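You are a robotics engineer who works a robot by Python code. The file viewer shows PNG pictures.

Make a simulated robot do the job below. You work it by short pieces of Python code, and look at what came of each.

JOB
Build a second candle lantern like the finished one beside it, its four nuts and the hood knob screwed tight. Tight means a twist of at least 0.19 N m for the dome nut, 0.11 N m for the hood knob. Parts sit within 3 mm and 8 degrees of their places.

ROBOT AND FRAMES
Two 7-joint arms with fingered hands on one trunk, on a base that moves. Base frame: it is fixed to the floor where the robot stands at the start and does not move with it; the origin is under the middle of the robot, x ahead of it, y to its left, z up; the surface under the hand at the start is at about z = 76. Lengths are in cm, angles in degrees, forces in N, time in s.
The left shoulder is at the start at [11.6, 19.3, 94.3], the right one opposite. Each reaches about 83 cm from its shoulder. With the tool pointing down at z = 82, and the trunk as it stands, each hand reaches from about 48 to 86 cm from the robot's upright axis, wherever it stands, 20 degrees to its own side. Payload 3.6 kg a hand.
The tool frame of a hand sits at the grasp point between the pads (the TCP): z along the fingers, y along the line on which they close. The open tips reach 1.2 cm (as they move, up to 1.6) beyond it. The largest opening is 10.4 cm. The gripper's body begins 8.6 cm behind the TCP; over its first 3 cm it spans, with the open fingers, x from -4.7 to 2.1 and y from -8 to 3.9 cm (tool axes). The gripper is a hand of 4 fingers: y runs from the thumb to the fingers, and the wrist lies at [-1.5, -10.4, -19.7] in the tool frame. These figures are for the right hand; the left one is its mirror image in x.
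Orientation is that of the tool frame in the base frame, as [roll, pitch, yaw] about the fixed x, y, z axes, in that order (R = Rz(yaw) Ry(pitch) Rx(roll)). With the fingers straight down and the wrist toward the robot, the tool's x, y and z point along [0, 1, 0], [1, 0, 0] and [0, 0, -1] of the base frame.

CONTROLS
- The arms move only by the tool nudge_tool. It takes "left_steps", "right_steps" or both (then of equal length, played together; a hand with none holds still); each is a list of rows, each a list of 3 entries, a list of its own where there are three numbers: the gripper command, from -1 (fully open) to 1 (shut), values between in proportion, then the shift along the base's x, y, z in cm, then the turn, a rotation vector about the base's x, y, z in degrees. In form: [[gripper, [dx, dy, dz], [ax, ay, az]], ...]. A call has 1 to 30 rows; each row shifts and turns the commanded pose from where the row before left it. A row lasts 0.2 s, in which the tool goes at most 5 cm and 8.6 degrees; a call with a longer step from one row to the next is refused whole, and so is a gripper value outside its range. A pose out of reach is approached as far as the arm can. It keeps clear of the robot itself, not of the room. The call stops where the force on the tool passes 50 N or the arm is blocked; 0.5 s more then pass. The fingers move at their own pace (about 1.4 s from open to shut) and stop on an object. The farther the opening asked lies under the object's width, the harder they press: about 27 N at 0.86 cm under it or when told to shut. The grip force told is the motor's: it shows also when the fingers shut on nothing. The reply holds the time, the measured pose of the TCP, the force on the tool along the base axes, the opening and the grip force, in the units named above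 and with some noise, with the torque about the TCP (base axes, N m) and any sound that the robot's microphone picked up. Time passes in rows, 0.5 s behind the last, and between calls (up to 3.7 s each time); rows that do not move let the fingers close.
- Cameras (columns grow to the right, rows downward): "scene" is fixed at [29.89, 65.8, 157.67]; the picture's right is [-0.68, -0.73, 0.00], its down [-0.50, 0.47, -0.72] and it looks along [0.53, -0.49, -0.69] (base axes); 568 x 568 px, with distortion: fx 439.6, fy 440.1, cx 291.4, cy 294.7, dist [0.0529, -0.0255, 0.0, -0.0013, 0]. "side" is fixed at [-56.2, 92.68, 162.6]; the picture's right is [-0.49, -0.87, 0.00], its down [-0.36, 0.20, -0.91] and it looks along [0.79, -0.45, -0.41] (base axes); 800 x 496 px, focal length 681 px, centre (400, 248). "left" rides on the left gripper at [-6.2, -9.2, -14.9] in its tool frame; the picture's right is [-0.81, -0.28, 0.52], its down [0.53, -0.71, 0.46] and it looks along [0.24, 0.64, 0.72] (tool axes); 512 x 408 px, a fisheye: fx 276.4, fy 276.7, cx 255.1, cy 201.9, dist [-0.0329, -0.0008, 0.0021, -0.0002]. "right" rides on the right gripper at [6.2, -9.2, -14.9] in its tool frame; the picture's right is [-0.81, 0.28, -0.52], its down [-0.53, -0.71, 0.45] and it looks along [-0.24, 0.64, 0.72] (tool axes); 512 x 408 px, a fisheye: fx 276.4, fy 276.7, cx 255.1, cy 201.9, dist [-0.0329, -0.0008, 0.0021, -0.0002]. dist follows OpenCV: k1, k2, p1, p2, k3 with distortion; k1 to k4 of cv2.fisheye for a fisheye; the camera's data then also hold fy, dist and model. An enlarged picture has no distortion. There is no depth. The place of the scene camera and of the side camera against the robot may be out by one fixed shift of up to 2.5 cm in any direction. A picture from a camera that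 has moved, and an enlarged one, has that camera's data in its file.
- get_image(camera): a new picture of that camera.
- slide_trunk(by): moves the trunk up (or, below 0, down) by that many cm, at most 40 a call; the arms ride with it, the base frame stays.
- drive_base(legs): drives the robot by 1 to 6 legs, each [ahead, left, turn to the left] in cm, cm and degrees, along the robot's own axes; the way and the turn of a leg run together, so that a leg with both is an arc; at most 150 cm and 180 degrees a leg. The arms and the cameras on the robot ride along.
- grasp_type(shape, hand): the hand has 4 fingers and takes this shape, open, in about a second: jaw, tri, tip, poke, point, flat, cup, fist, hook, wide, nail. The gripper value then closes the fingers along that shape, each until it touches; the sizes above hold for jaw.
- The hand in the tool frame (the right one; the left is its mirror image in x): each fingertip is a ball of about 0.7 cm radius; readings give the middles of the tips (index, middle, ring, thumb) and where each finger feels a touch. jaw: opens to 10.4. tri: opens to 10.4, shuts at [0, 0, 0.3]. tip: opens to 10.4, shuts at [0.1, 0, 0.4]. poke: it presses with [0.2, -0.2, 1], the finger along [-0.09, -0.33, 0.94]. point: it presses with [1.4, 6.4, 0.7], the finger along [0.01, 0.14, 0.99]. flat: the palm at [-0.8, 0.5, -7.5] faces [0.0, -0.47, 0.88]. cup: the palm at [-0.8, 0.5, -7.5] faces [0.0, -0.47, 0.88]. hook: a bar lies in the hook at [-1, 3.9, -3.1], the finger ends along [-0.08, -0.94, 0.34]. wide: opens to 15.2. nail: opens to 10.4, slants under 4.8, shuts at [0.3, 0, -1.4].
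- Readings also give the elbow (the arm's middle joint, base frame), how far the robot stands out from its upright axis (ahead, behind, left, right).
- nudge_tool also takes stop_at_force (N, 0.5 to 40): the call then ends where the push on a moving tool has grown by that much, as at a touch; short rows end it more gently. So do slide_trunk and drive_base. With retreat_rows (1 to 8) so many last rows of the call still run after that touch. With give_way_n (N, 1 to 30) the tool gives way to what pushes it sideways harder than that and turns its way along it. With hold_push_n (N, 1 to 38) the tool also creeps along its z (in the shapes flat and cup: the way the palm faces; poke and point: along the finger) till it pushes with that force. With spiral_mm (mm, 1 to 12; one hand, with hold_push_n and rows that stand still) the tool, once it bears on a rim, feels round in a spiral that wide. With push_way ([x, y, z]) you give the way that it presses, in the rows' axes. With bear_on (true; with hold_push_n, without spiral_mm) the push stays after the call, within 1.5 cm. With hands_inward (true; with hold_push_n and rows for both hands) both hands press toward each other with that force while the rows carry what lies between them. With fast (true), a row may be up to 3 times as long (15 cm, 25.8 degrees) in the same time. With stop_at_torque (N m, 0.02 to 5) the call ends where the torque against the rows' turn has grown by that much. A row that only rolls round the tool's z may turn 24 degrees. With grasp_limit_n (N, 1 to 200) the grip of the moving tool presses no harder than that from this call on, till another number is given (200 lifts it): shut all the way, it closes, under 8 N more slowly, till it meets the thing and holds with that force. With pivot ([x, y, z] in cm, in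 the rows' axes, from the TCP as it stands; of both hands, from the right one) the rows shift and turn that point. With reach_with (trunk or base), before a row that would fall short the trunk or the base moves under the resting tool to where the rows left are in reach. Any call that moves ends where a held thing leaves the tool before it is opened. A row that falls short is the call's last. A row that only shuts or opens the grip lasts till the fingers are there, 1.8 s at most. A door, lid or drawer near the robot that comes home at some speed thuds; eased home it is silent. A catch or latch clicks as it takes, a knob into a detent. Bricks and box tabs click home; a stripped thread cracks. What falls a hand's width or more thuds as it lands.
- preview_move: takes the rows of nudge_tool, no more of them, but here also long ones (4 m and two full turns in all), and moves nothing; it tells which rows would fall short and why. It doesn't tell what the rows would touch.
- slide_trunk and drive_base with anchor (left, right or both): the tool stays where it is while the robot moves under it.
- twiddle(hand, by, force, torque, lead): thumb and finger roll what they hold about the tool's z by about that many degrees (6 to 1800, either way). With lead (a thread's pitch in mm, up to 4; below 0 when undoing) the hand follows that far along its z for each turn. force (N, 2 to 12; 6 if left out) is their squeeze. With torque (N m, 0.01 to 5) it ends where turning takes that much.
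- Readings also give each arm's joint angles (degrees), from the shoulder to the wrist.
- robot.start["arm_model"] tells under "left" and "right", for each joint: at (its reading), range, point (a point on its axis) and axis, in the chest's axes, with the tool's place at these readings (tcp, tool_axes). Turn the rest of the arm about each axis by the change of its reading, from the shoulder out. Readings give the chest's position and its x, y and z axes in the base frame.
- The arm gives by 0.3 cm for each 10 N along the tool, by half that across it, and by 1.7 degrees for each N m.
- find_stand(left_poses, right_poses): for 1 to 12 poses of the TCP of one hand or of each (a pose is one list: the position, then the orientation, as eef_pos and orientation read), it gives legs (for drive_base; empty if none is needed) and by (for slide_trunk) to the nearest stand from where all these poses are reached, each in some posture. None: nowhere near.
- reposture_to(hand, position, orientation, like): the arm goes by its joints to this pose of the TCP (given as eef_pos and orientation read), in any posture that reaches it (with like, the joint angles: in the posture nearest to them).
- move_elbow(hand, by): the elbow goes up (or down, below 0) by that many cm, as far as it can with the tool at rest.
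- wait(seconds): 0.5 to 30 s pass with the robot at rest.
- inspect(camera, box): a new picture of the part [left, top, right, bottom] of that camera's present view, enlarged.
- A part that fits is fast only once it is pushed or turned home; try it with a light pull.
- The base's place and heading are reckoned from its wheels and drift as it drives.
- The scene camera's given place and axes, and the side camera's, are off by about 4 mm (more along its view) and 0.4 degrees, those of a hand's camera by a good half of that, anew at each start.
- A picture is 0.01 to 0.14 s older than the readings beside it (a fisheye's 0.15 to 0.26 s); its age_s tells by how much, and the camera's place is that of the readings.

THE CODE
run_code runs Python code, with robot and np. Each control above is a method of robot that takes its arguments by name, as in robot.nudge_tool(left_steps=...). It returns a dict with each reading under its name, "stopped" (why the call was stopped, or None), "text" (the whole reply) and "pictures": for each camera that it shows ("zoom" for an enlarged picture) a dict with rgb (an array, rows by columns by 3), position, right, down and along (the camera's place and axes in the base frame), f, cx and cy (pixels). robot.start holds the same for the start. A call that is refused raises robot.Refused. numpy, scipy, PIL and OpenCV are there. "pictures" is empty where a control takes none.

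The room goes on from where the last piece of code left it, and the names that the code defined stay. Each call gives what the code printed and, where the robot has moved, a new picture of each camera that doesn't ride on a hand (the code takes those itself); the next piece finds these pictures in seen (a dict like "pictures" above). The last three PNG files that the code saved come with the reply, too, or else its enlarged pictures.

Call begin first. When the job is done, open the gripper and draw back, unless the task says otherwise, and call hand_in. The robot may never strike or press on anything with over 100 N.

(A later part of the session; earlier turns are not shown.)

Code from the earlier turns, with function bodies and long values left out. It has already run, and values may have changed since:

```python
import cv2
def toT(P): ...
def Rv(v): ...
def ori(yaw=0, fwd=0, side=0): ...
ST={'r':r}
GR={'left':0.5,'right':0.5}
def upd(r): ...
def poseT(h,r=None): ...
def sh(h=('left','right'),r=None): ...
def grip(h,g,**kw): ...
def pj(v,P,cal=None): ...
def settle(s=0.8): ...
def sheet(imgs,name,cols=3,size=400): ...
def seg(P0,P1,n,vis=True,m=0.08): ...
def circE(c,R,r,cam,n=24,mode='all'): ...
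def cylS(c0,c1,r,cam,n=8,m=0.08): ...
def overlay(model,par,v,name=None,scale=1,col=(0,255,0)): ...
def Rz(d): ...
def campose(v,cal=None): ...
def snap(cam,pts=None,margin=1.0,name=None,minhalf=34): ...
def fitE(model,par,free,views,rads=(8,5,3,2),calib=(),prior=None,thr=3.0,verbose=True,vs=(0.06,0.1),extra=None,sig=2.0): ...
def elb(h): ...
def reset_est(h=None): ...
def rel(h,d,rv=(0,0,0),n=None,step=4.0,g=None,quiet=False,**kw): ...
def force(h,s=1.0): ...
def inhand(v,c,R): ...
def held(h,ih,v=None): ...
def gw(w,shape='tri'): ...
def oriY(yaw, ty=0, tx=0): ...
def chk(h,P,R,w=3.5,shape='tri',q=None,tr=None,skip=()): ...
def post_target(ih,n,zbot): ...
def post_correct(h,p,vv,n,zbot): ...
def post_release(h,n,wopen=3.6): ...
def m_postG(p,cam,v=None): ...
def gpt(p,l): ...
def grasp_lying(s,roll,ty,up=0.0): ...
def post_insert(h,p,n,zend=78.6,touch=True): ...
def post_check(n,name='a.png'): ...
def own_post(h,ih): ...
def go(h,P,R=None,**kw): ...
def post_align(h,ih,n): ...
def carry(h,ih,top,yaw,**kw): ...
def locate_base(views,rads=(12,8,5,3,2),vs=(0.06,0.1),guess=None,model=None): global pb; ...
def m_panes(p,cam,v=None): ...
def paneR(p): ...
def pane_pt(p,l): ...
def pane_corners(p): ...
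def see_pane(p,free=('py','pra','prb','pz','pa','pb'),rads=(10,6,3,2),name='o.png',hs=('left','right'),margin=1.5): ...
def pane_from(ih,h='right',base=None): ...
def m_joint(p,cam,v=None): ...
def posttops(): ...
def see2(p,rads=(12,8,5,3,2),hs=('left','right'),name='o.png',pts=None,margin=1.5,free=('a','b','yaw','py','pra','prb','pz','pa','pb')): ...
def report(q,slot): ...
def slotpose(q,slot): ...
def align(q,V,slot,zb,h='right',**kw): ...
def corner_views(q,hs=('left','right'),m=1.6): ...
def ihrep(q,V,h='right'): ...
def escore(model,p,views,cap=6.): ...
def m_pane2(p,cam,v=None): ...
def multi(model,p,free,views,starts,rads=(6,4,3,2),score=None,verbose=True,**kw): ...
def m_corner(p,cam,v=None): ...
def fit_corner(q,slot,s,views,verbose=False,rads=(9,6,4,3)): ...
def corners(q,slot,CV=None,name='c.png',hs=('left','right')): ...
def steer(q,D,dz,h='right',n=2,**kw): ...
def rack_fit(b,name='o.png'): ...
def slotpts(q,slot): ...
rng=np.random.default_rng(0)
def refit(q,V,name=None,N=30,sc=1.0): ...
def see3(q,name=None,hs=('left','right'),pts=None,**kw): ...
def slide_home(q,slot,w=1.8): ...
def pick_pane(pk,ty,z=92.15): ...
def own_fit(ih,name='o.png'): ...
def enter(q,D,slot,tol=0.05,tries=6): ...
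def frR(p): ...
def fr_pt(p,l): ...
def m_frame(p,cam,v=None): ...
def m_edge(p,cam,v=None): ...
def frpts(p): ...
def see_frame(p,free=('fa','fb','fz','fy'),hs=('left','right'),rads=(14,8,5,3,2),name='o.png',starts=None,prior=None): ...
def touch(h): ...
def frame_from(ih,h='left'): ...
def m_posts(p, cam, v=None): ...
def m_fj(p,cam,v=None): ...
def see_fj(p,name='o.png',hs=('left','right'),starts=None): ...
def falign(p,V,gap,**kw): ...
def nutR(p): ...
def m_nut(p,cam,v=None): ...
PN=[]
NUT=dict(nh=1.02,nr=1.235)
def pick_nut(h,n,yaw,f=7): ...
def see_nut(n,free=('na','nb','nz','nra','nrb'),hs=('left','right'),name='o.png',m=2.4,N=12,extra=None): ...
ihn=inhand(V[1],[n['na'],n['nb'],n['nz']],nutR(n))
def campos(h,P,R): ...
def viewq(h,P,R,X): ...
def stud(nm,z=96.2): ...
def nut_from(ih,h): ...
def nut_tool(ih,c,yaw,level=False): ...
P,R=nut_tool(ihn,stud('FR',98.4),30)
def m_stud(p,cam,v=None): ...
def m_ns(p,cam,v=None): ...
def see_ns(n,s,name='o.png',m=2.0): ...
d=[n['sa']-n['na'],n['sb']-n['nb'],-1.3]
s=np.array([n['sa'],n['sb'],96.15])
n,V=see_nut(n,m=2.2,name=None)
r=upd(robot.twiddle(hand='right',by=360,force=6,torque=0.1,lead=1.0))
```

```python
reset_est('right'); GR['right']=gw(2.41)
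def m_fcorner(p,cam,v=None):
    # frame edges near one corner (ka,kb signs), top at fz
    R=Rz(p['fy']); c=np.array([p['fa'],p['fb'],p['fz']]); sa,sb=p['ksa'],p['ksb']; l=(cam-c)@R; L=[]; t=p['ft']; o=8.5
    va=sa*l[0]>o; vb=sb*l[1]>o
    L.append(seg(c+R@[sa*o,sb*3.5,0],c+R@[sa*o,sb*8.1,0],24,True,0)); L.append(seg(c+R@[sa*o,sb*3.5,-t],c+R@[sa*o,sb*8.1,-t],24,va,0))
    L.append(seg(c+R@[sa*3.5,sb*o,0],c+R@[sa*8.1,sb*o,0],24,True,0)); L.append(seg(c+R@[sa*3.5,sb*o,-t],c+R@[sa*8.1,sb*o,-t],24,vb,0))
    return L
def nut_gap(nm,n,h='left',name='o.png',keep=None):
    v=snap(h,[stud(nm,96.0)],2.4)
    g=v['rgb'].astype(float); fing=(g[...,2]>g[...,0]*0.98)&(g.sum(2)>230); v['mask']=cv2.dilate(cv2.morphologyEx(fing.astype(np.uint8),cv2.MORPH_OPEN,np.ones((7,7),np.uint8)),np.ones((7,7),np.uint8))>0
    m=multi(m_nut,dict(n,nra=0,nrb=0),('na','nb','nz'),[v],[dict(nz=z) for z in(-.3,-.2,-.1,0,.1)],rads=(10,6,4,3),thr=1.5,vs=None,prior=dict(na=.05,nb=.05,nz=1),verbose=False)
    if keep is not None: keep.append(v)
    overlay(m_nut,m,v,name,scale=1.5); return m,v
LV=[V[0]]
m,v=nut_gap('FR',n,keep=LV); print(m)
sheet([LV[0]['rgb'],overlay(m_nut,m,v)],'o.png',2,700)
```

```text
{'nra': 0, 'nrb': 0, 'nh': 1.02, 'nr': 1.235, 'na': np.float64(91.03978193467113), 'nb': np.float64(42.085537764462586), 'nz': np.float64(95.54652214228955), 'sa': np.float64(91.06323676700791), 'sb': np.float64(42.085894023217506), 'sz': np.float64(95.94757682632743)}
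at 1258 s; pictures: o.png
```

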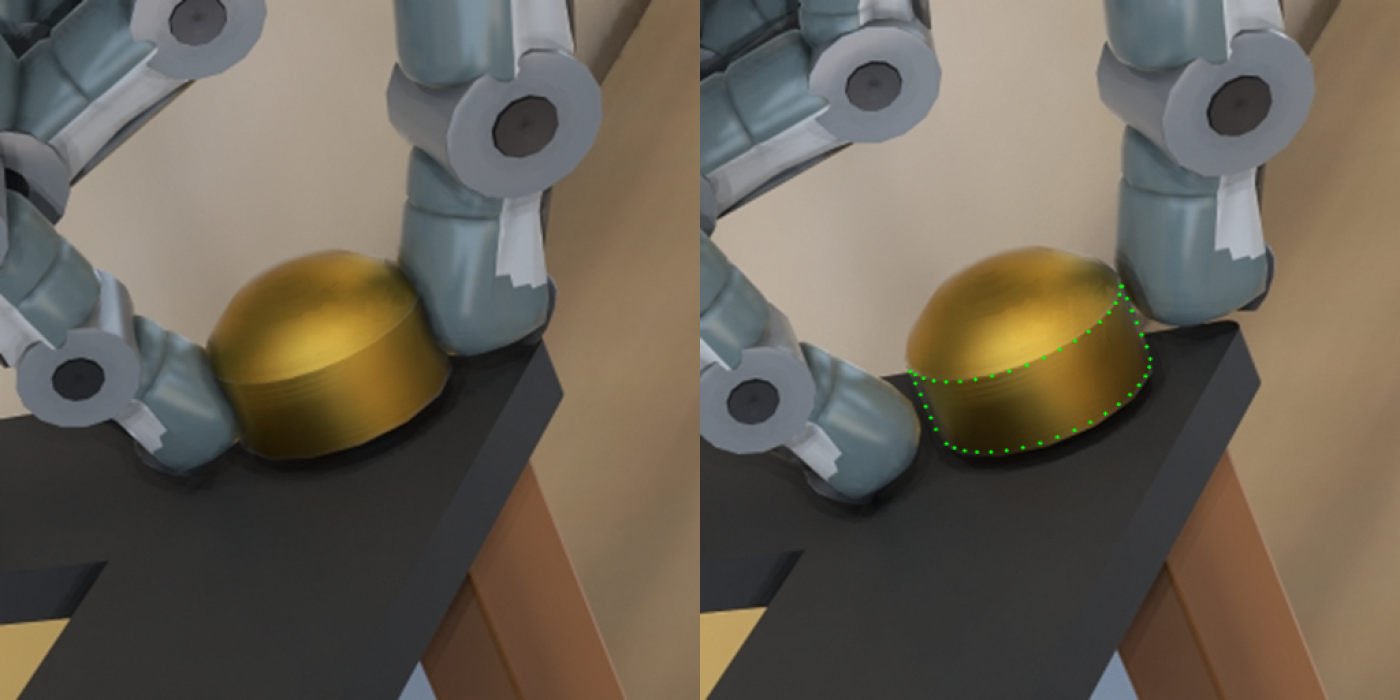

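```python
def tw(h,**kw):
    r=upd(robot.twiddle(hand=h,**kw)); reset_est(h); GR[h]=gw(r[h+'_gripper_width']-0.2)
    L=r['text'].split('\n'); i=[k for k,l in enumerate(L) if l.startswith('chest axes')][0]
    print(' | '.join(L[i+1:]+[l for l in L[:i] if not l.startswith(('left_','right_','trunk','robot x','stands','chest','time'))])); sh(h); return r
r=tw('right',by=1080,force=6,torque=0.1,lead=1.0); print(touch('right'),ST['r']['right_fingertips'])
m,v=nut_gap('FR',m,keep=LV); print(m['nz'])
```

```text
fingers rolled: 838.0 | strokes: 26 | stopped: the twist at the wrist rose to the torque asked for
right t=1323 stop the twist at the wrist rose to the torque asked for T [91.16 42.07 96.5 ] rv [ 0.3 -0.9 -1.6] F [ 1.1  0.2 -0.8] M [-0.02 -0.01  0.01] w 3.26 f 0.1 j [ 88   2 -70  65  30 -77  61]
None [[0.02, 2.27, 0.38], [-0.8, -0.43, -4.77], [-2.56, -0.69, -5.63], [-0.02, -2.27, 0.26]]
95.2875750607985
at 1323 s; pictures: scene, side, o.png
```

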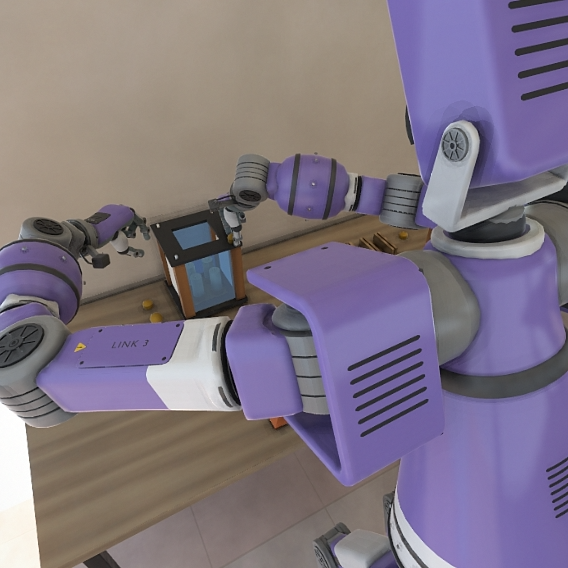

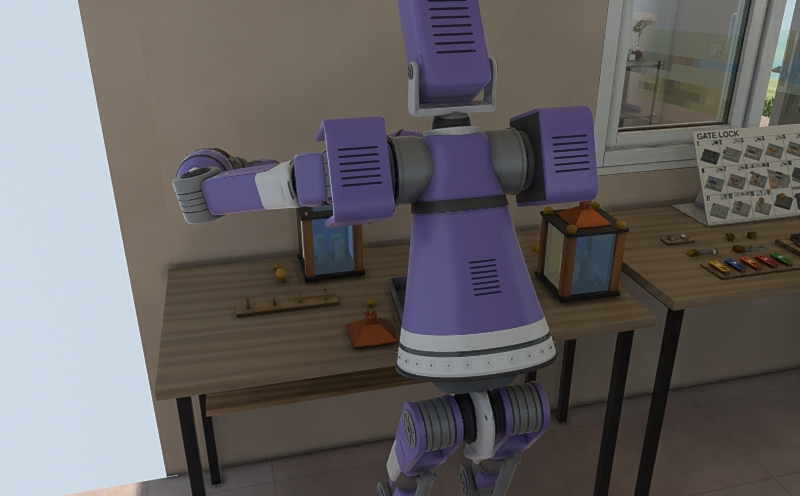

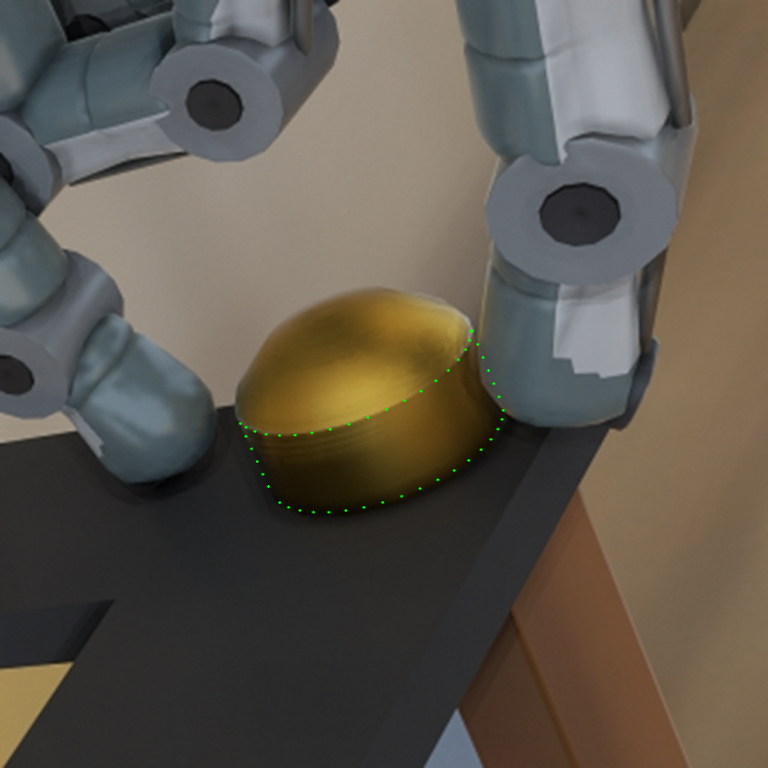

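```python
def mom(h,n=5):
    M=[];F=[]
    for i in range(n):
        f,m_=force(h,0.5); M.append(m_);F.append(f)
    return np.mean(F,0),np.mean(M,0)
def over_nut(h,xy,z,yaw,tx=-3):
    R=oriY(yaw,0,tx); sx=1 if h=='right' else -1
    off=R@np.array([0.05*sx,-0.02,0.3]); return np.array([xy[0]-off[0],xy[1]-off[1],z]),R
sFR=np.array([91.06,42.08])
P,R=over_nut('right',sFR,96.75,25); go('right',P,R,g=gw(3.2),astep=6)
r=rel('right',[0,0,-0.6],n=6,stop_at_force=2); print(touch('right'))
M0=mom('right'); print(M0)
grip('right',1,grasp_limit_n=16); settle(0.5); sh('right'); print(touch('right'),ST['r']['right_fingertips'],mom('right',3))
m,v=nut_gap('FR',m)
```

```text
right t=1326 stop stopped in row 6 (right hand): the force on the tool changed by as much as was asked; the commanded pose now lies on the row's line, as far along as the tool got T [91.07 42.14 96.43] rv [ 0.7 -3.2 24.7] F [0.1 0.  0.7] M [ 0.02 -0.    0.01] w 3.55 f 0.0 j [ 87   8 -69  69  41 -62  33]
[[0.25, 2.58, 1.17], None, None, [-0.13, -2.19, 0.92]]
(array([-0.18,  0.12,  0.68]), array([0.01, 0.  , 0.  ]))
right t=1331 stop None T [91.2  42.08 96.52] rv [ 0.7 -2.9 24.8] F [1.5 0.3 2.2] M [ 0.06  0.06 -0.12] w 1.95 f 15.7 j [ 87   8 -69  69  42 -62  33]
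[[0.22, 1.17, 0.54], None, None, [-0.43, -2.28, 1.12]] [[-0.01, 1.53, 0.43], [-0.87, -0.33, -5.24], [-2.49, -0.73, -6.1], [0.27, -2.17, 0.19]] (array([0.7 , 0.77, 2.5 ]), array([ 0.02,  0.08, -0.14]))
at 1332 s; pictures: scene, side, o.png
```

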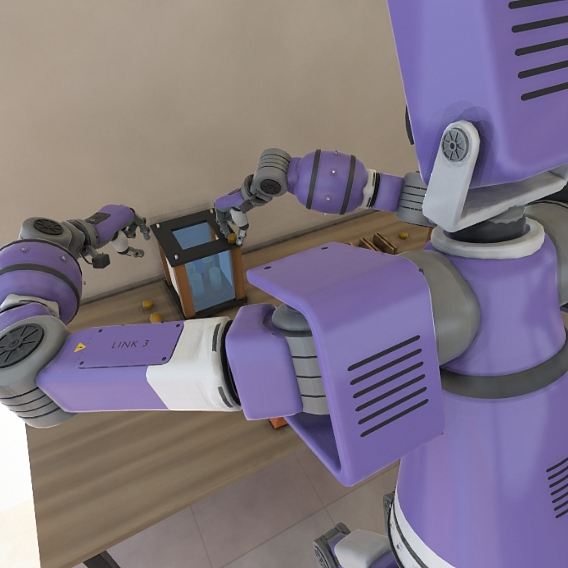

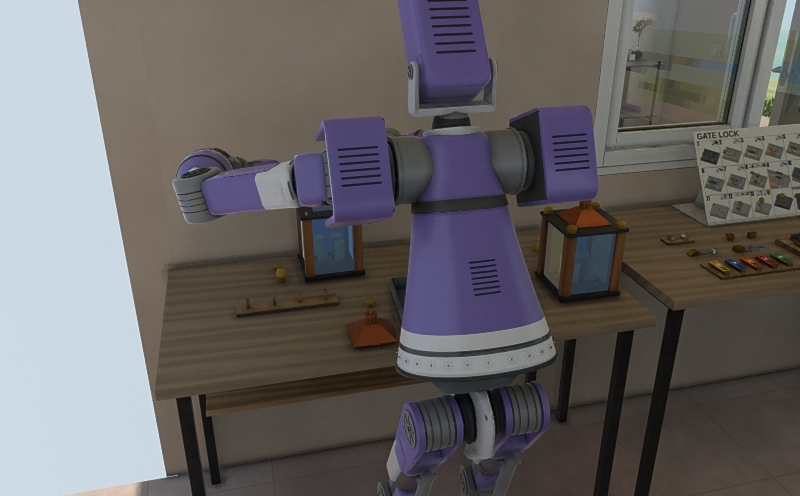

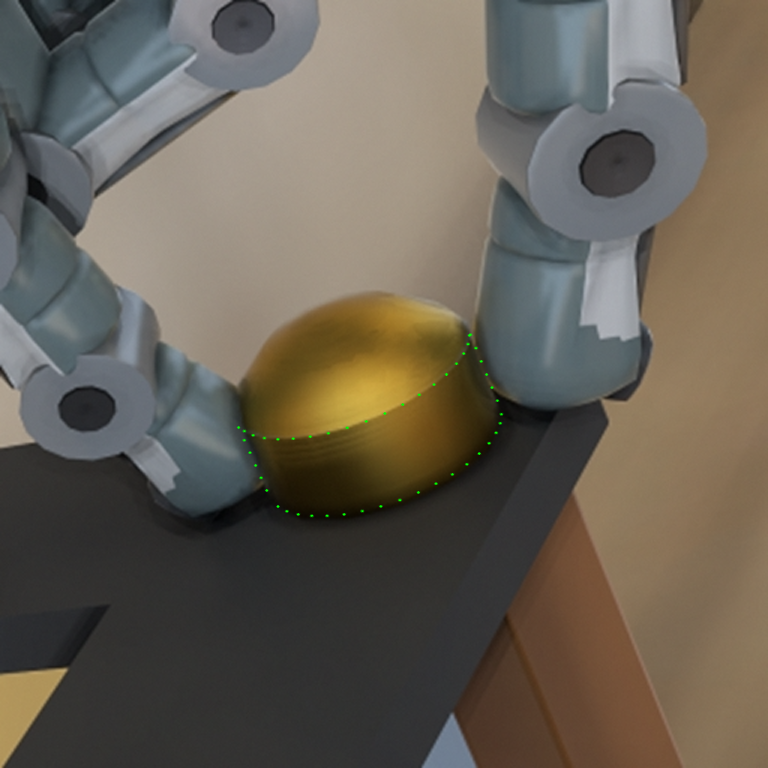

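```python
grip('right',gw(3.2)); settle(0.5)
P,R=over_nut('right',sFR,96.85,25,-1); go('right',P,R); settle(0.5)
v=snap('right',[stud('FR',96)],2.4)
P,R=over_nut('right',sFR,96.57,25,-1); go('right',P,R,step=0.15); settle(0.5); sh('right'); print(touch('right'))
grip('right',1,grasp_limit_n=16); settle(0.5); sh('right'); print(touch('right'),ST['r']['right_fingertips'],mom('right',3))
m,v=nut_gap('FR',m)
```

```text
right t=1337 stop None T [91.09 41.93 96.68] rv [ 0.3 -0.7 25. ] F [ 0.5 -0.5  0.5] M [ 0.01  0.02 -0.01] w 3.31 f 0.0 j [ 88   7 -68  66  44 -64  31]
None
right t=1338 stop None T [91.1  41.89 96.62] rv [ 0.3 -0.7 24.9] F [ 2.  -1.2 -0.7] M [-0.04  0.02 -0.03] w 1.96 f 16.1 j [ 88   7 -68  67  44 -64  31]
[[0.13, 1.11, 0.29], None, None, [0.02, -1.18, 0.28]] [[0.03, 1.45, 0.38], [-0.92, -0.32, -5.3], [-2.47, -0.69, -6.14], [0.09, -1.76, 0.26]] (array([ 2.45, -1.36, -0.1 ]), array([-0.01,  0.03, -0.08]))
at 1340 s; pictures: scene, side, o.png
```

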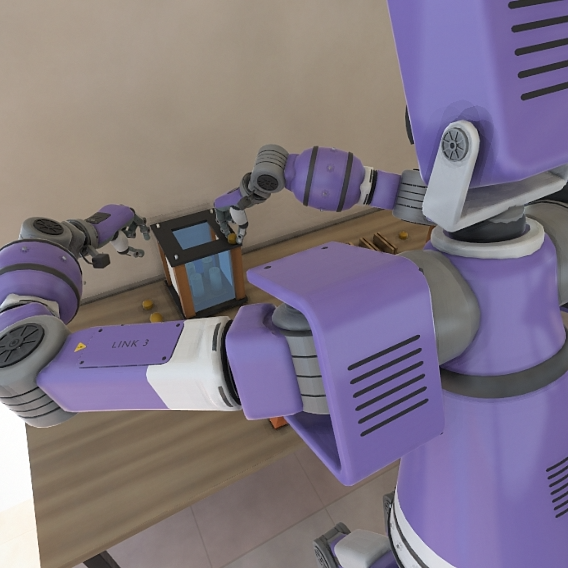

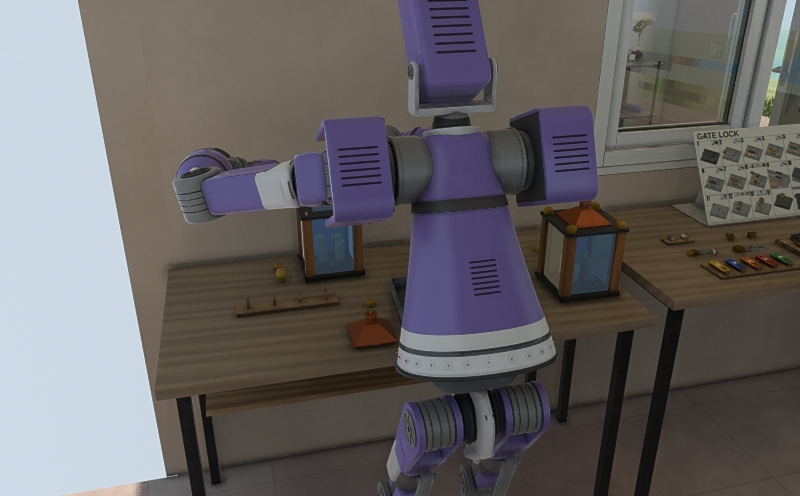

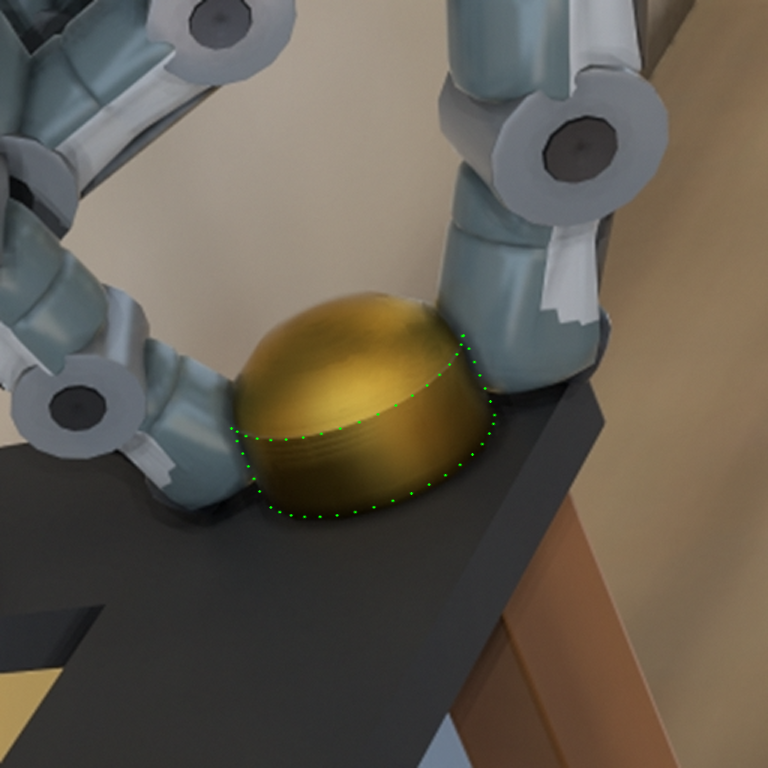

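```python
def tighten(h,target,maxdeg=44,st=4):
    tot=0; last=0
    while tot<maxdeg:
        s_=st if last<target-0.07 else st/2
        r=rel(h,[0,0,0],[0,0,-s_],n=2,quiet=True,stop_at_torque=0.2); tot+=s_
        F,M=mom(h,3); last=M[2]
        print('%.0f deg  Mz %.3f F'%(tot,M[2]),F.round(1),'z %.2f'%poseT(h)[0][2],touch(h) and [t for t in touch(h) if t],ST['r'][h+'_finger_force'],r['stopped'] or '',[l for l in (r['text']+'\n'+ST['r']['text']).split('\n') if 'sound' in l or 'heard' in l])
        if M[2]>target or not touch(h): break
    return last
tighten('right',0.25)
```

```text
4 deg  Mz -0.007 F [0.6 0.8 0.2] z 96.54 [[0.06, 1.19, 0.4], [-0.04, -1.34, 0.33]] 16.7  []
8 deg  Mz 0.007 F [ 1.3 -1.5  0.1] z 96.61 [[0.34, 1.18, 0.4], [0.0, -1.37, 0.26]] 16.4  []
12 deg  Mz 0.083 F [ 2.4 -1.8 -0.3] z 96.61 [[0.3, 1.25, 0.39], [-0.03, -1.33, 0.19]] 15.8  []
16 deg  Mz 0.213 F [ 0.9  0.5 -0.2] z 96.54 [[0.12, 1.15, 0.44], [0.17, -1.38, 0.26]] 16.3  []
18 deg  Mz 0.103 F [0.6 0.9 0.5] z 96.55 [[0.06, 1.29, 0.46], [0.07, -1.38, 0.37]] 16.1  []
22 deg  Mz 0.137 F [ 0.9  2.3 -0.2] z 96.47 [[0.11, 1.2, 0.38], [0.13, -1.23, 0.07]] 16.2  []
26 deg  Mz 0.153 F [ 1.6  2.9 -0.2] z 96.47 [[0.05, 1.17, 0.41], [0.01, -1.3, 0.09]] 16.2  []
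30 deg  Mz 0.220 F [1.1 2.6 0.1] z 96.47 [[0.13, 1.22, 0.4], [0.02, -1.39, 0.15]] 15.9  []
32 deg  Mz 0.207 F [ 0.6  2.5 -0.6] z 96.47 [[0.03, 1.17, 0.53], [-0.03, -1.37, 0.13]] 16.2  []
34 deg  Mz 0.173 F [1.3 2.8 0.2] z 96.47 [[0.1, 1.29, 0.44], [0.01, -1.43, 0.15]] 16.2  []
38 deg  Mz 0.180 F [0.7 2.4 0.2] z 96.49 [[0.14, 1.24, 0.44], [0.27, -1.27, 0.26]] 16.0  []
40 deg  Mz 0.127 F [0.2 1.7 0.2] z 96.49 [[0.15, 1.22, 0.48], [0.05, -1.25, 0.14]] 15.9  []
44 deg  Mz 0.220 F [-0.1  3.4  0.7] z 96.49 [[0.26, 1.22, 0.46], [0.11, -1.43, 0.19]] 16.6  []
at 1369 s; pictures: scene, side
```

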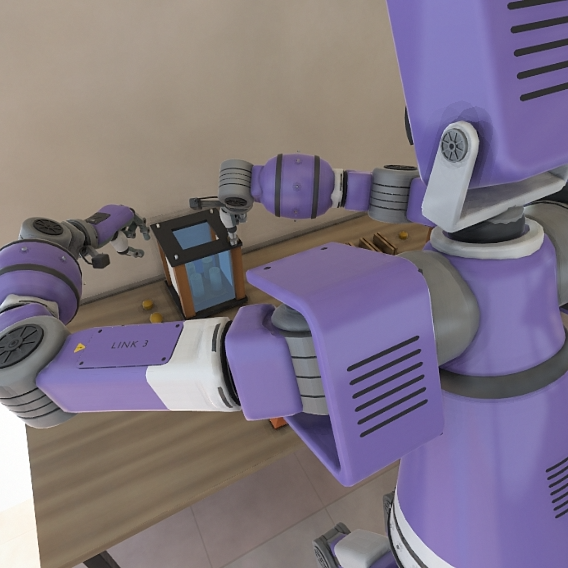

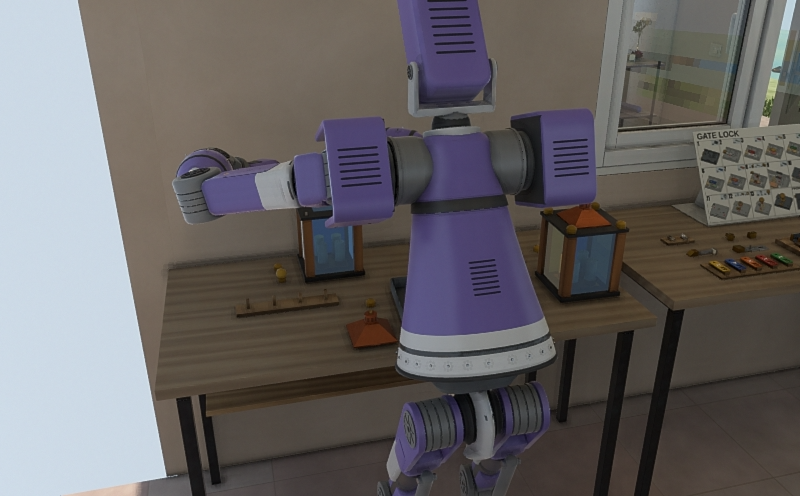

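```python
grip('right',gw(3.2)); settle(0.5)
P,R=over_nut('right',sFR,96.85,30,-1); go('right',P,R,astep=6); settle(0.5)
P,R=over_nut('right',sFR,96.55,30,-1); go('right',P,R,step=0.15); settle(0.5); sh('right'); print(touch('right'))
grip('right',1,grasp_limit_n=26); settle(0.5); sh('right'); print(touch('right'),ST['r']['right_fingertips'],mom('right',3))
IM=[]
def tighten(h,target,maxdeg=44,st=4,obs=None,X=None):
    tot=0; last=0
    if obs: IM.append(snap(obs,[X],1.3,minhalf=20)['rgb'])
    while tot<maxdeg:
        s_=st if last<target-0.05 else st*0.6
        r=rel(h,[0,0,0],[0,0,-s_],n=2,quiet=True,stop_at_torque=0.2); tot+=s_; m0=toT(r[h+'_moment'])[2]
        F,M=mom(h,3); last=M[2]
        print('%.0f deg  Mz %.3f (%.2f) F'%(tot,M[2],m0),F.round(1),'z %.2f'%poseT(h)[0][2],touch(h) and [t for t in touch(h) if t],ST['r'][h+'_finger_force'],r['stopped'] or '',[l for l in (r['text']+'\n'+ST['r']['text']).split('\n') if 'sound' in l or 'heard' in l])
        if obs: IM.append(snap(obs,[X],1.3,minhalf=20)['rgb'])
        if M[2]>target or not touch(h): break
    return last
tighten('right',0.26,28,obs='left',X=stud('FR',96.0)); sheet(IM,'o.png',4,400)
```

```text
right t=1375 stop None T [91.1  42.05 96.62] rv [ 0.1 -0.8 29.5] F [ 0.5  0.3 -0.3] M [0.02 0.01 0.02] w 3.66 f 0.0 j [ 94  10 -80  66  55 -57  30]
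None
right t=1377 stop None T [91.06 42.05 96.55] rv [ 0.1 -0.7 29.5] F [-0.8 -0.  -0.6] M [-0.03  0.08  0.03] w 1.91 f 26.1 j [ 94  10 -80  66  55 -57  30]
[[0.02, 1.25, 0.29], None, None, [0.18, -1.31, 0.32]] [[-0.01, 1.56, 0.28], [-0.83, -0.36, -5.63], [-2.52, -0.61, -6.39], [-0.06, -1.55, 0.17]] (array([-1.48, -0.66,  0.23]), array([0.  , 0.01, 0.04]))
4 deg  Mz 0.103 (0.10) F [-1.2 -0.6  0.1] z 96.56 [[0.09, 1.25, 0.31], [0.02, -1.27, 0.22]] 26.1  []
8 deg  Mz 0.210 (0.17) F [-0.7  0.   0.2] z 96.55 [[0.05, 1.22, 0.22], [-0.05, -1.3, 0.27]] 26.6  []
12 deg  Mz 0.267 (0.21) F [-0.4 -1.   0.3] z 96.55 [[0.0, 1.16, 0.29], [0.15, -1.31, 0.33]] 25.9  []
at 1385 s; pictures: scene, side, o.png
```

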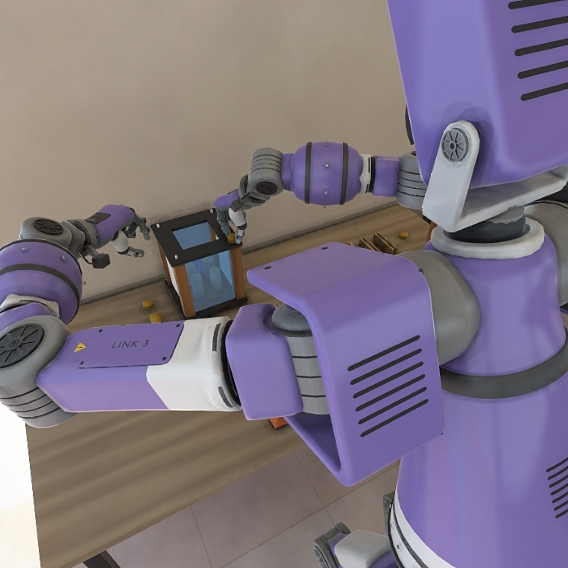

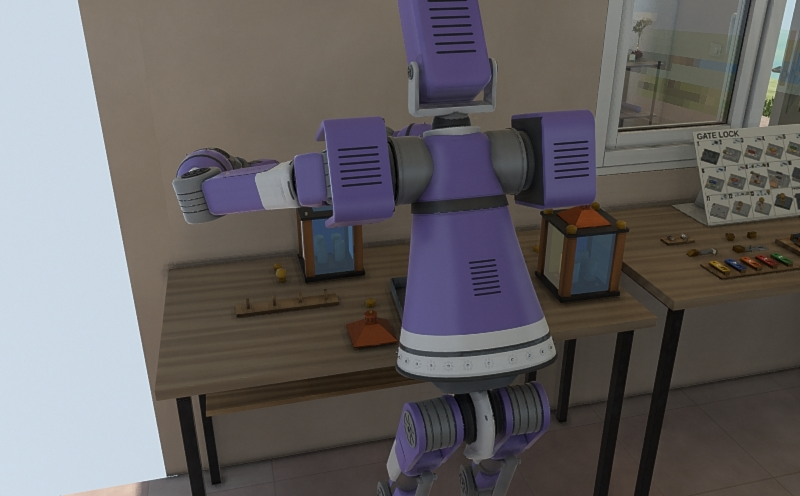

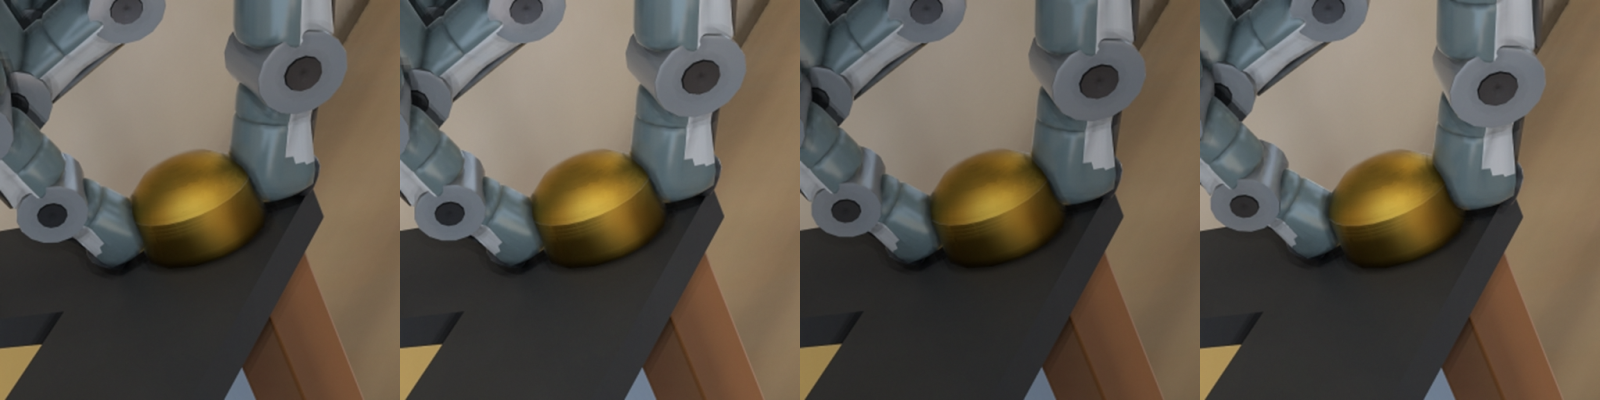

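```python
print(mom('right',6))
grip('right',gw(3.3)); settle(0.5); print(mom('right',4))
rel('right',[0,0,5],step=1.5)
go('right',[84,32,104],ori(40,5,10))
for h,P,R in [('left',[72.8,42.8,77.2],ori(-30)),('left',[72.8,42.8,100],ori(-30)),('left',[91,55.7,96.6],ori(-30)),('left',[91,55.7,96.6],ori(-70)),('right',[90,36,102.5],ori(50,15,25)),('right',[78,29,88],ori(45,0,10))]:
    print(h,P,chk(h,P,R,3.3,'tip',skip=('rodFL',)))
print(viewq('right',[90,36,102.5],ori(50,15,25),stud('FL')))
```

```text
(array([-0.39, -0.62, -0.05]), array([-0.01,  0.02,  0.25]))
(array([-0.28, -0.31,  0.25]), array([-0.  , -0.  ,  0.01]))
right t=1393 stop None T [ 91.15  41.94 101.56] rv [-0.  -1.  17.8] F [ 0.5 -0.8  0. ] M [ 0.01 -0.01  0.02] w 3.85 f 0.0 j [ 99   9 -79  70  50 -67  45]
left [72.8, 42.8, 77.2] (0.0, [63, 42, -83, 103, 21, -47, 51], [(11.5, 'top', 12), (12.1, 'rodFR', 12), (25.7, 'rodBR', 12)])
left [72.8, 42.8, 100] (0.0, [104, 50, -94, 128, 52, -63, 57], [(14.0, 'top', 25), (14.3, 'rodFR', 25), (27.6, 'rodBR', 25)])
left [91, 55.7, 96.6] (0.0, [107, 46, -102, 78, 88, -39, 5], [(0.0, 'top', 24), (9.1, 'rodBL', 25), (10.0, 'rodFR', 25)])
left [91, 55.7, 96.6] (0.0, [99, 36, -83, 50, 116, -65, -65], [(0.0, 'top', 24), (8.5, 'rodFR', 25), (9.5, 'rodBL', 31)])
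right [90, 36, 102.5] (0.01, [86, 34, -72, 87, 74, -27, 1], [(7.1, 'rodFR', 24), (7.4, 'top', 23), (11.1, 'modeltop', 39)])
right [78, 29, 88] (0.01, [77, 46, -80, 101, 62, -36, 13], [(9.8, 'model', 37), (10.4, 'modeltop', 39), (11.1, 'modelhood', 37)])
('cam', [76.0, 28.0, 112.0], 'dist 35 elev 26 azim 61 img -0.44 -0.11')
at 1395 s; pictures: scene, side
```

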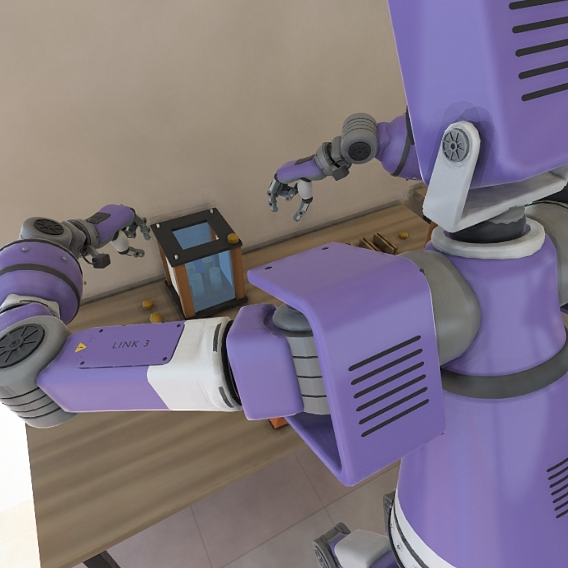

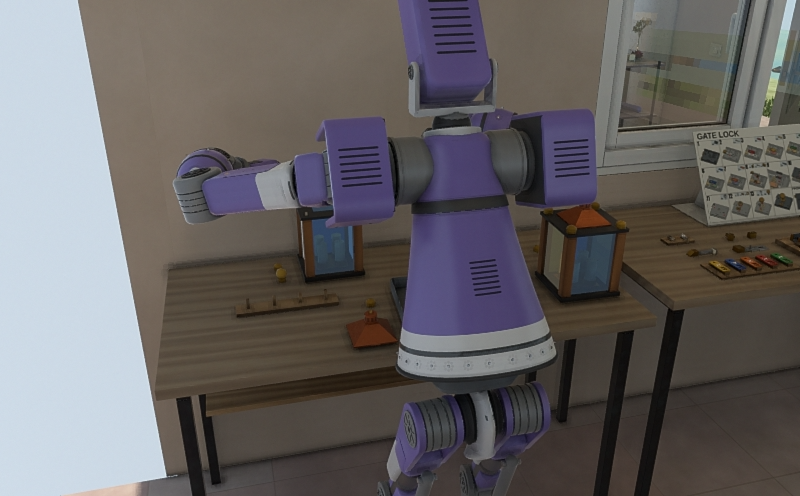

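```python
go('right',[80,27,102],ori(45,0,10),g=gw(2)); go('right',[78,28,90],ori(45,0,10))
go('left',[80,57,104],ori(-35,5,-8)); go('left',[73.5,46,96],ori(-30),g=gw(3.3)); go('left',[72.8,42.8,83],ori(-30)); settle()
n=dict(PN[1],**NUT); n['nz']=76.0
n,V=see_nut(n,free=('na','nb','nz'),name='o1.png')
pick_nut('left',n,-30)
rel('left',[0,0,2.5],n=5); settle(1); print(touch('left'))
n['nz']=78.5; n,V=see_nut(n)
```

```text
score 2.47 {'na': 72.84, 'nb': 42.79, 'nz': 76.06}
True [73.03 42.68 77.17] [ 0.52 -0.8   1.  ]
left t=1410 stop None T [73.04 42.68 77.18] rv [  0.1   0.1 -30. ] F [-0.4  0.2  2.8] M [-0.02  0.06  0.02] w 1.88 f 7.3 j [ 74  41 -98 102  19 -44  62]
[[0.07, 1.74, 0.33], [0.8, -0.18, -5.81], [2.47, -0.53, -6.61], [0.0, -1.55, 0.37]] [[-0.07, 1.37, 0.44], None, None, [-0.14, -1.26, 0.55]]
left t=1411 stop None T [73.03 42.89 79.66] rv [  0.2   0.  -30. ] F [ 0.2  0.9 -1.2] M [-0.01 -0.    0.03] w 1.84 f 6.5 j [ 76  43 -97 106  22 -46  61]
[[-0.01, 1.3, 0.32], None, None, [0.03, -1.04, 0.16]]
score 2.30 {'na': 73.08, 'nb': 42.75, 'nz': 78.3, 'nra': -0.06, 'nrb': 1.59}
at 1412 s; pictures: scene, side, o1.png, o.png
```

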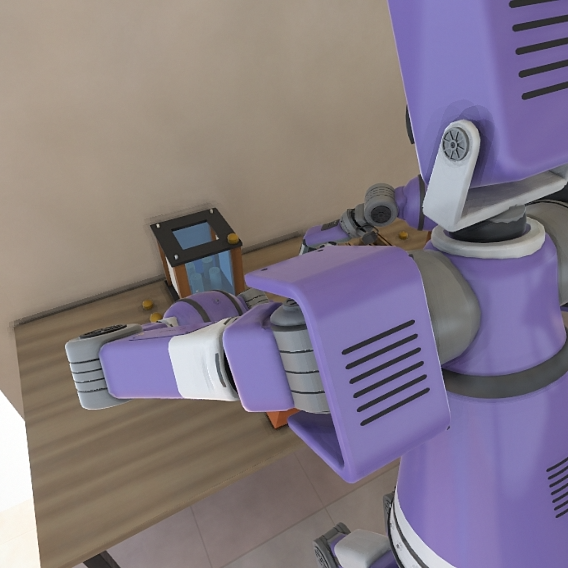

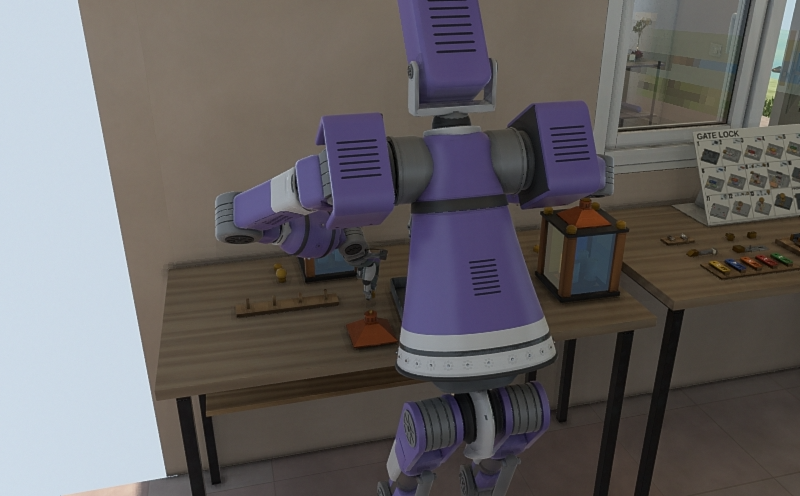

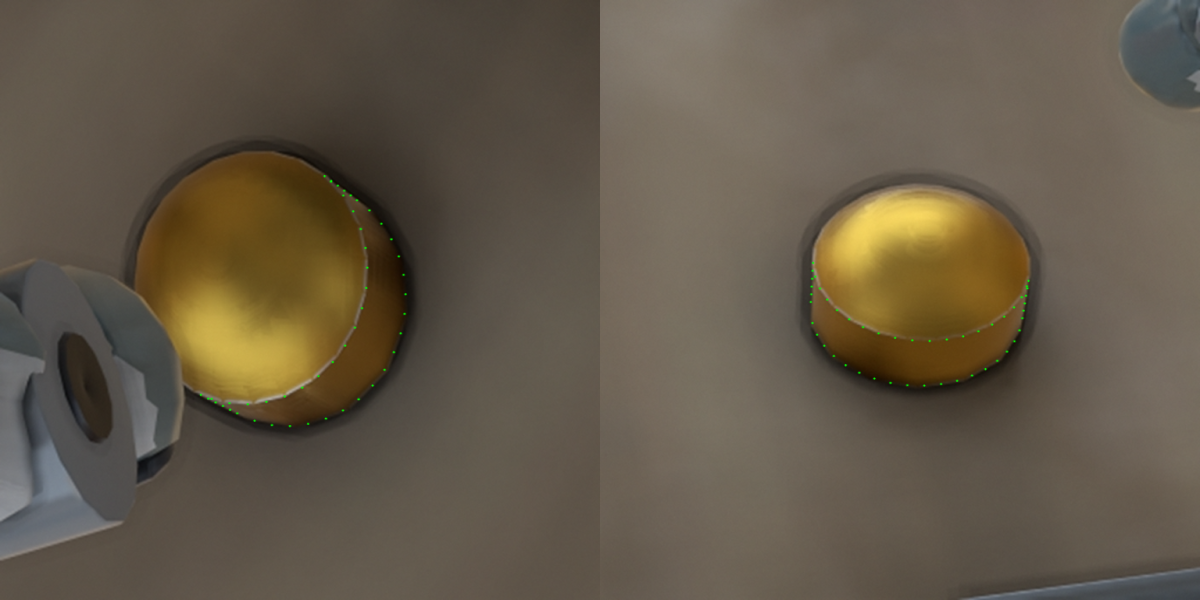

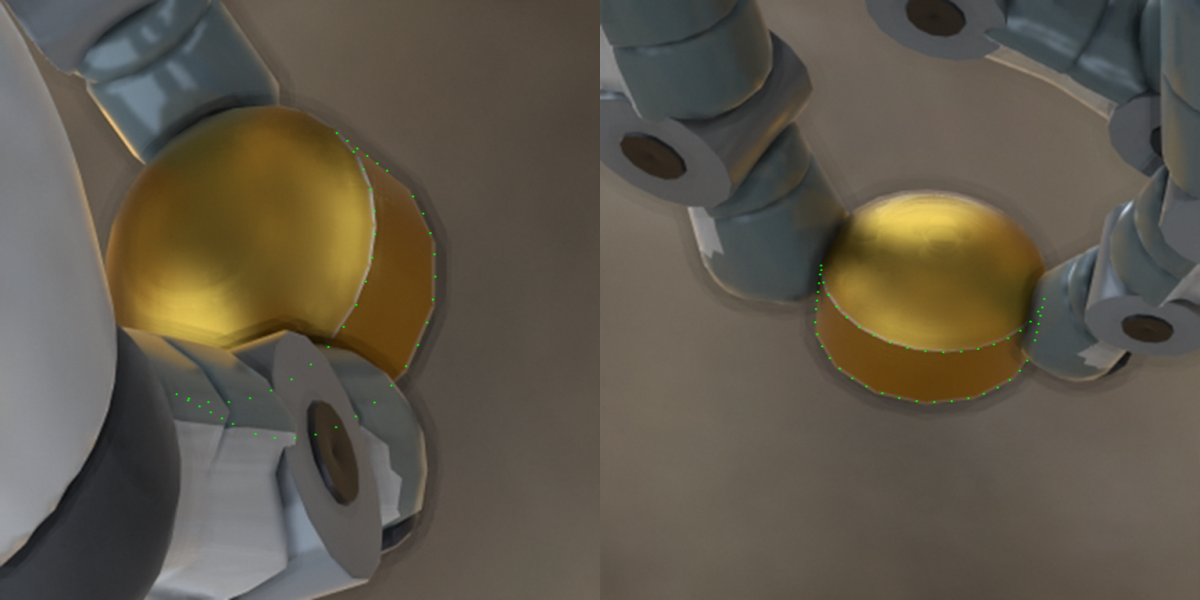

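```python
for i in range(2):
    settle(2); n,V=see_nut(n,name=None); ihn=inhand(V[0],[n['na'],n['nb'],n['nz']],nutR(n)); print(ihn[0],touch('left'))
```

```text
score 2.30 {'na': 73.08, 'nb': 42.75, 'nz': 78.29, 'nra': -0.35, 'nrb': 1.42}
[-0.07  0.12  1.32] [[0.04, 1.23, 0.4], None, None, [-0.01, -1.08, 0.09]]
score 2.19 {'na': 73.09, 'nb': 42.74, 'nz': 78.29, 'nra': -0.31, 'nrb': 1.38}
[-0.06  0.13  1.33] [[0.04, 1.29, 0.27], None, None, [-0.06, -1.14, 0.18]]
at 1416 s; pictures: scene, side, 2184_zoom.png, 2187_zoom.png, 2189_zoom.png
```

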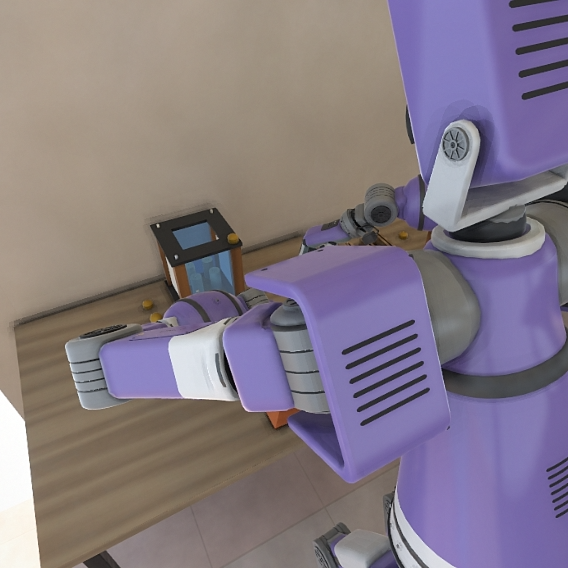

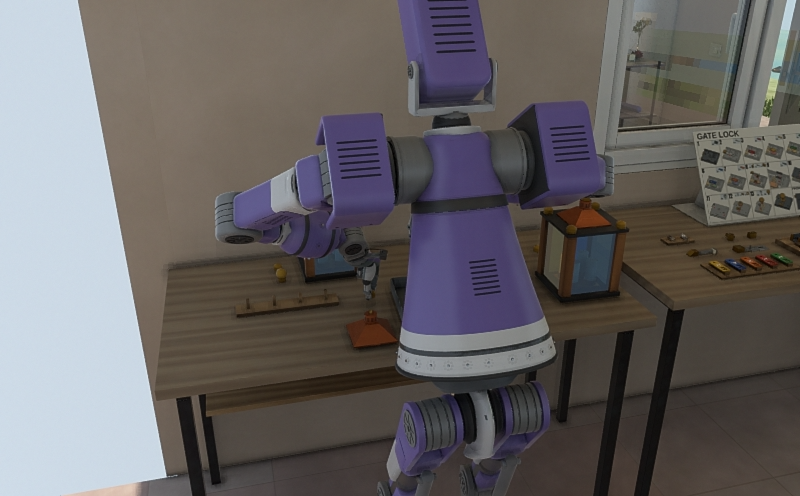

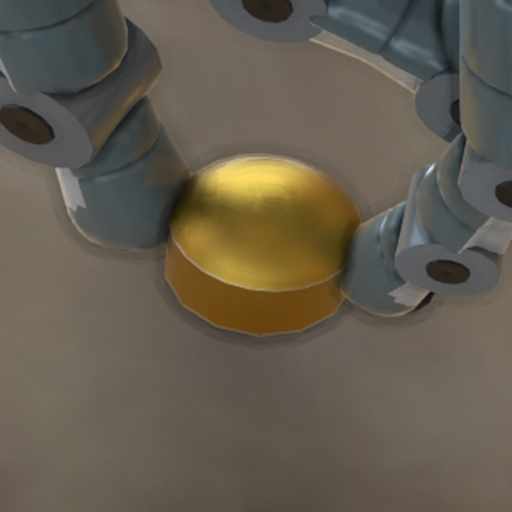

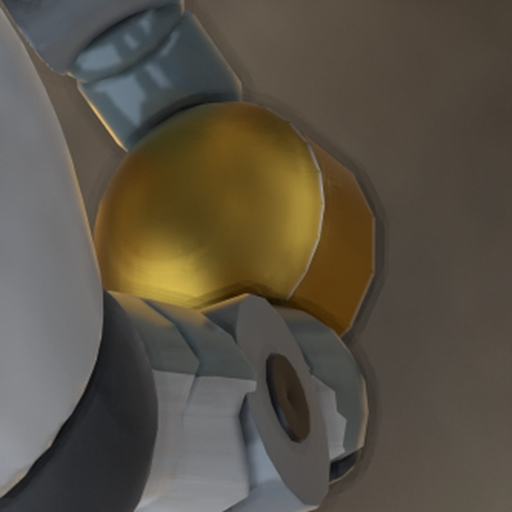

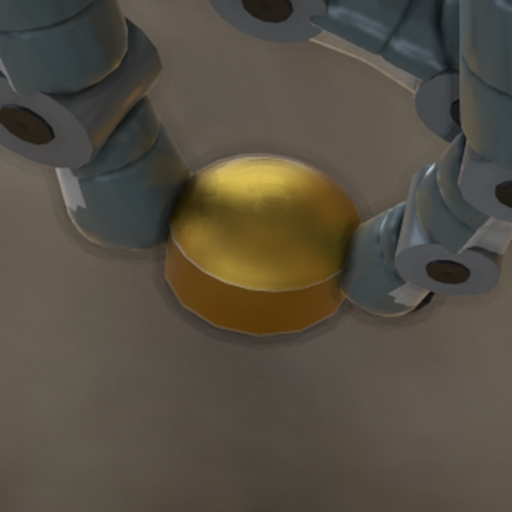

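```python
go('left',[76,50,88],ori(-30),step=1.2); go('left',[80,55,100.8],ori(-30),step=1.2); print(touch('left'))
P,R=nut_tool(ihn,stud('FL',98.4),-30); go('left',P+[0,0,1],R,step=1.2); go('left',P,R,step=0.5)
go('right',[80,28,103],ori(48,8,18)); go('right',[90,35,103],ori(50,15,25)); settle(1); sh('right'); print(elb('right'))
def m_stud(p,cam,v=None):
    q_=np.array([p['sa'],p['sb'],p['sz']])
    L=cylS(q_-[0,0,0.75],q_-[0,0,0.15],0.295,cam,8)+circE(q_,np.eye(3),0.25,cam,16,'back')
    if 'na' in p:
        out=[]; R=nutR(p); b=np.array([p['na'],p['nb'],p['nz']]); lc=(cam-b)@R
        for P,T,vis in L:
            l=(P-b)@R; t=(0-l[:,2])/(lc[2]-l[:,2]); x=l+t[:,None]*(lc-l); out.append((P,T,vis&~(np.linalg.norm(x[:,:2],axis=1)<p['nr']+0.08)))
        L=out
    return L
n=nut_from(ihn,'left'); n,V=see_ns(n,stud('FL',96.2))
```

```text
[[-0.1, 1.3, 0.27], None, None, [-0.01, -1.19, 0.18]]
right t=1428 stop None T [ 89.9   35.08 102.95] rv [ 16.7 -24.5  45.8] F [ 0.6 -0.7  0.3] M [ 0.02 -0.04  0.01] w 2.07 f 0.1 j [ 85  36 -70  87  77 -28  -2]
[ 57.68   0.38 114.3 ]
score 2.17 {'na': 90.95, 'nb': 55.78, 'nz': 98.59, 'nra': 0.23, 'nrb': 1.78}
na=90.961(0.07) nb=55.780(0.07) nz=98.597(0.09) nra=0.362(0.70) nrb=1.104(0.62) sa=90.998(0.08) sb=55.653(0.07) sz=96.252(0.10) | n,med [(44, 0.27), (70, 1.17)]
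  nut-stud -0.037 0.127 gap 2.34
at 1428 s; pictures: scene, side, o.png
```

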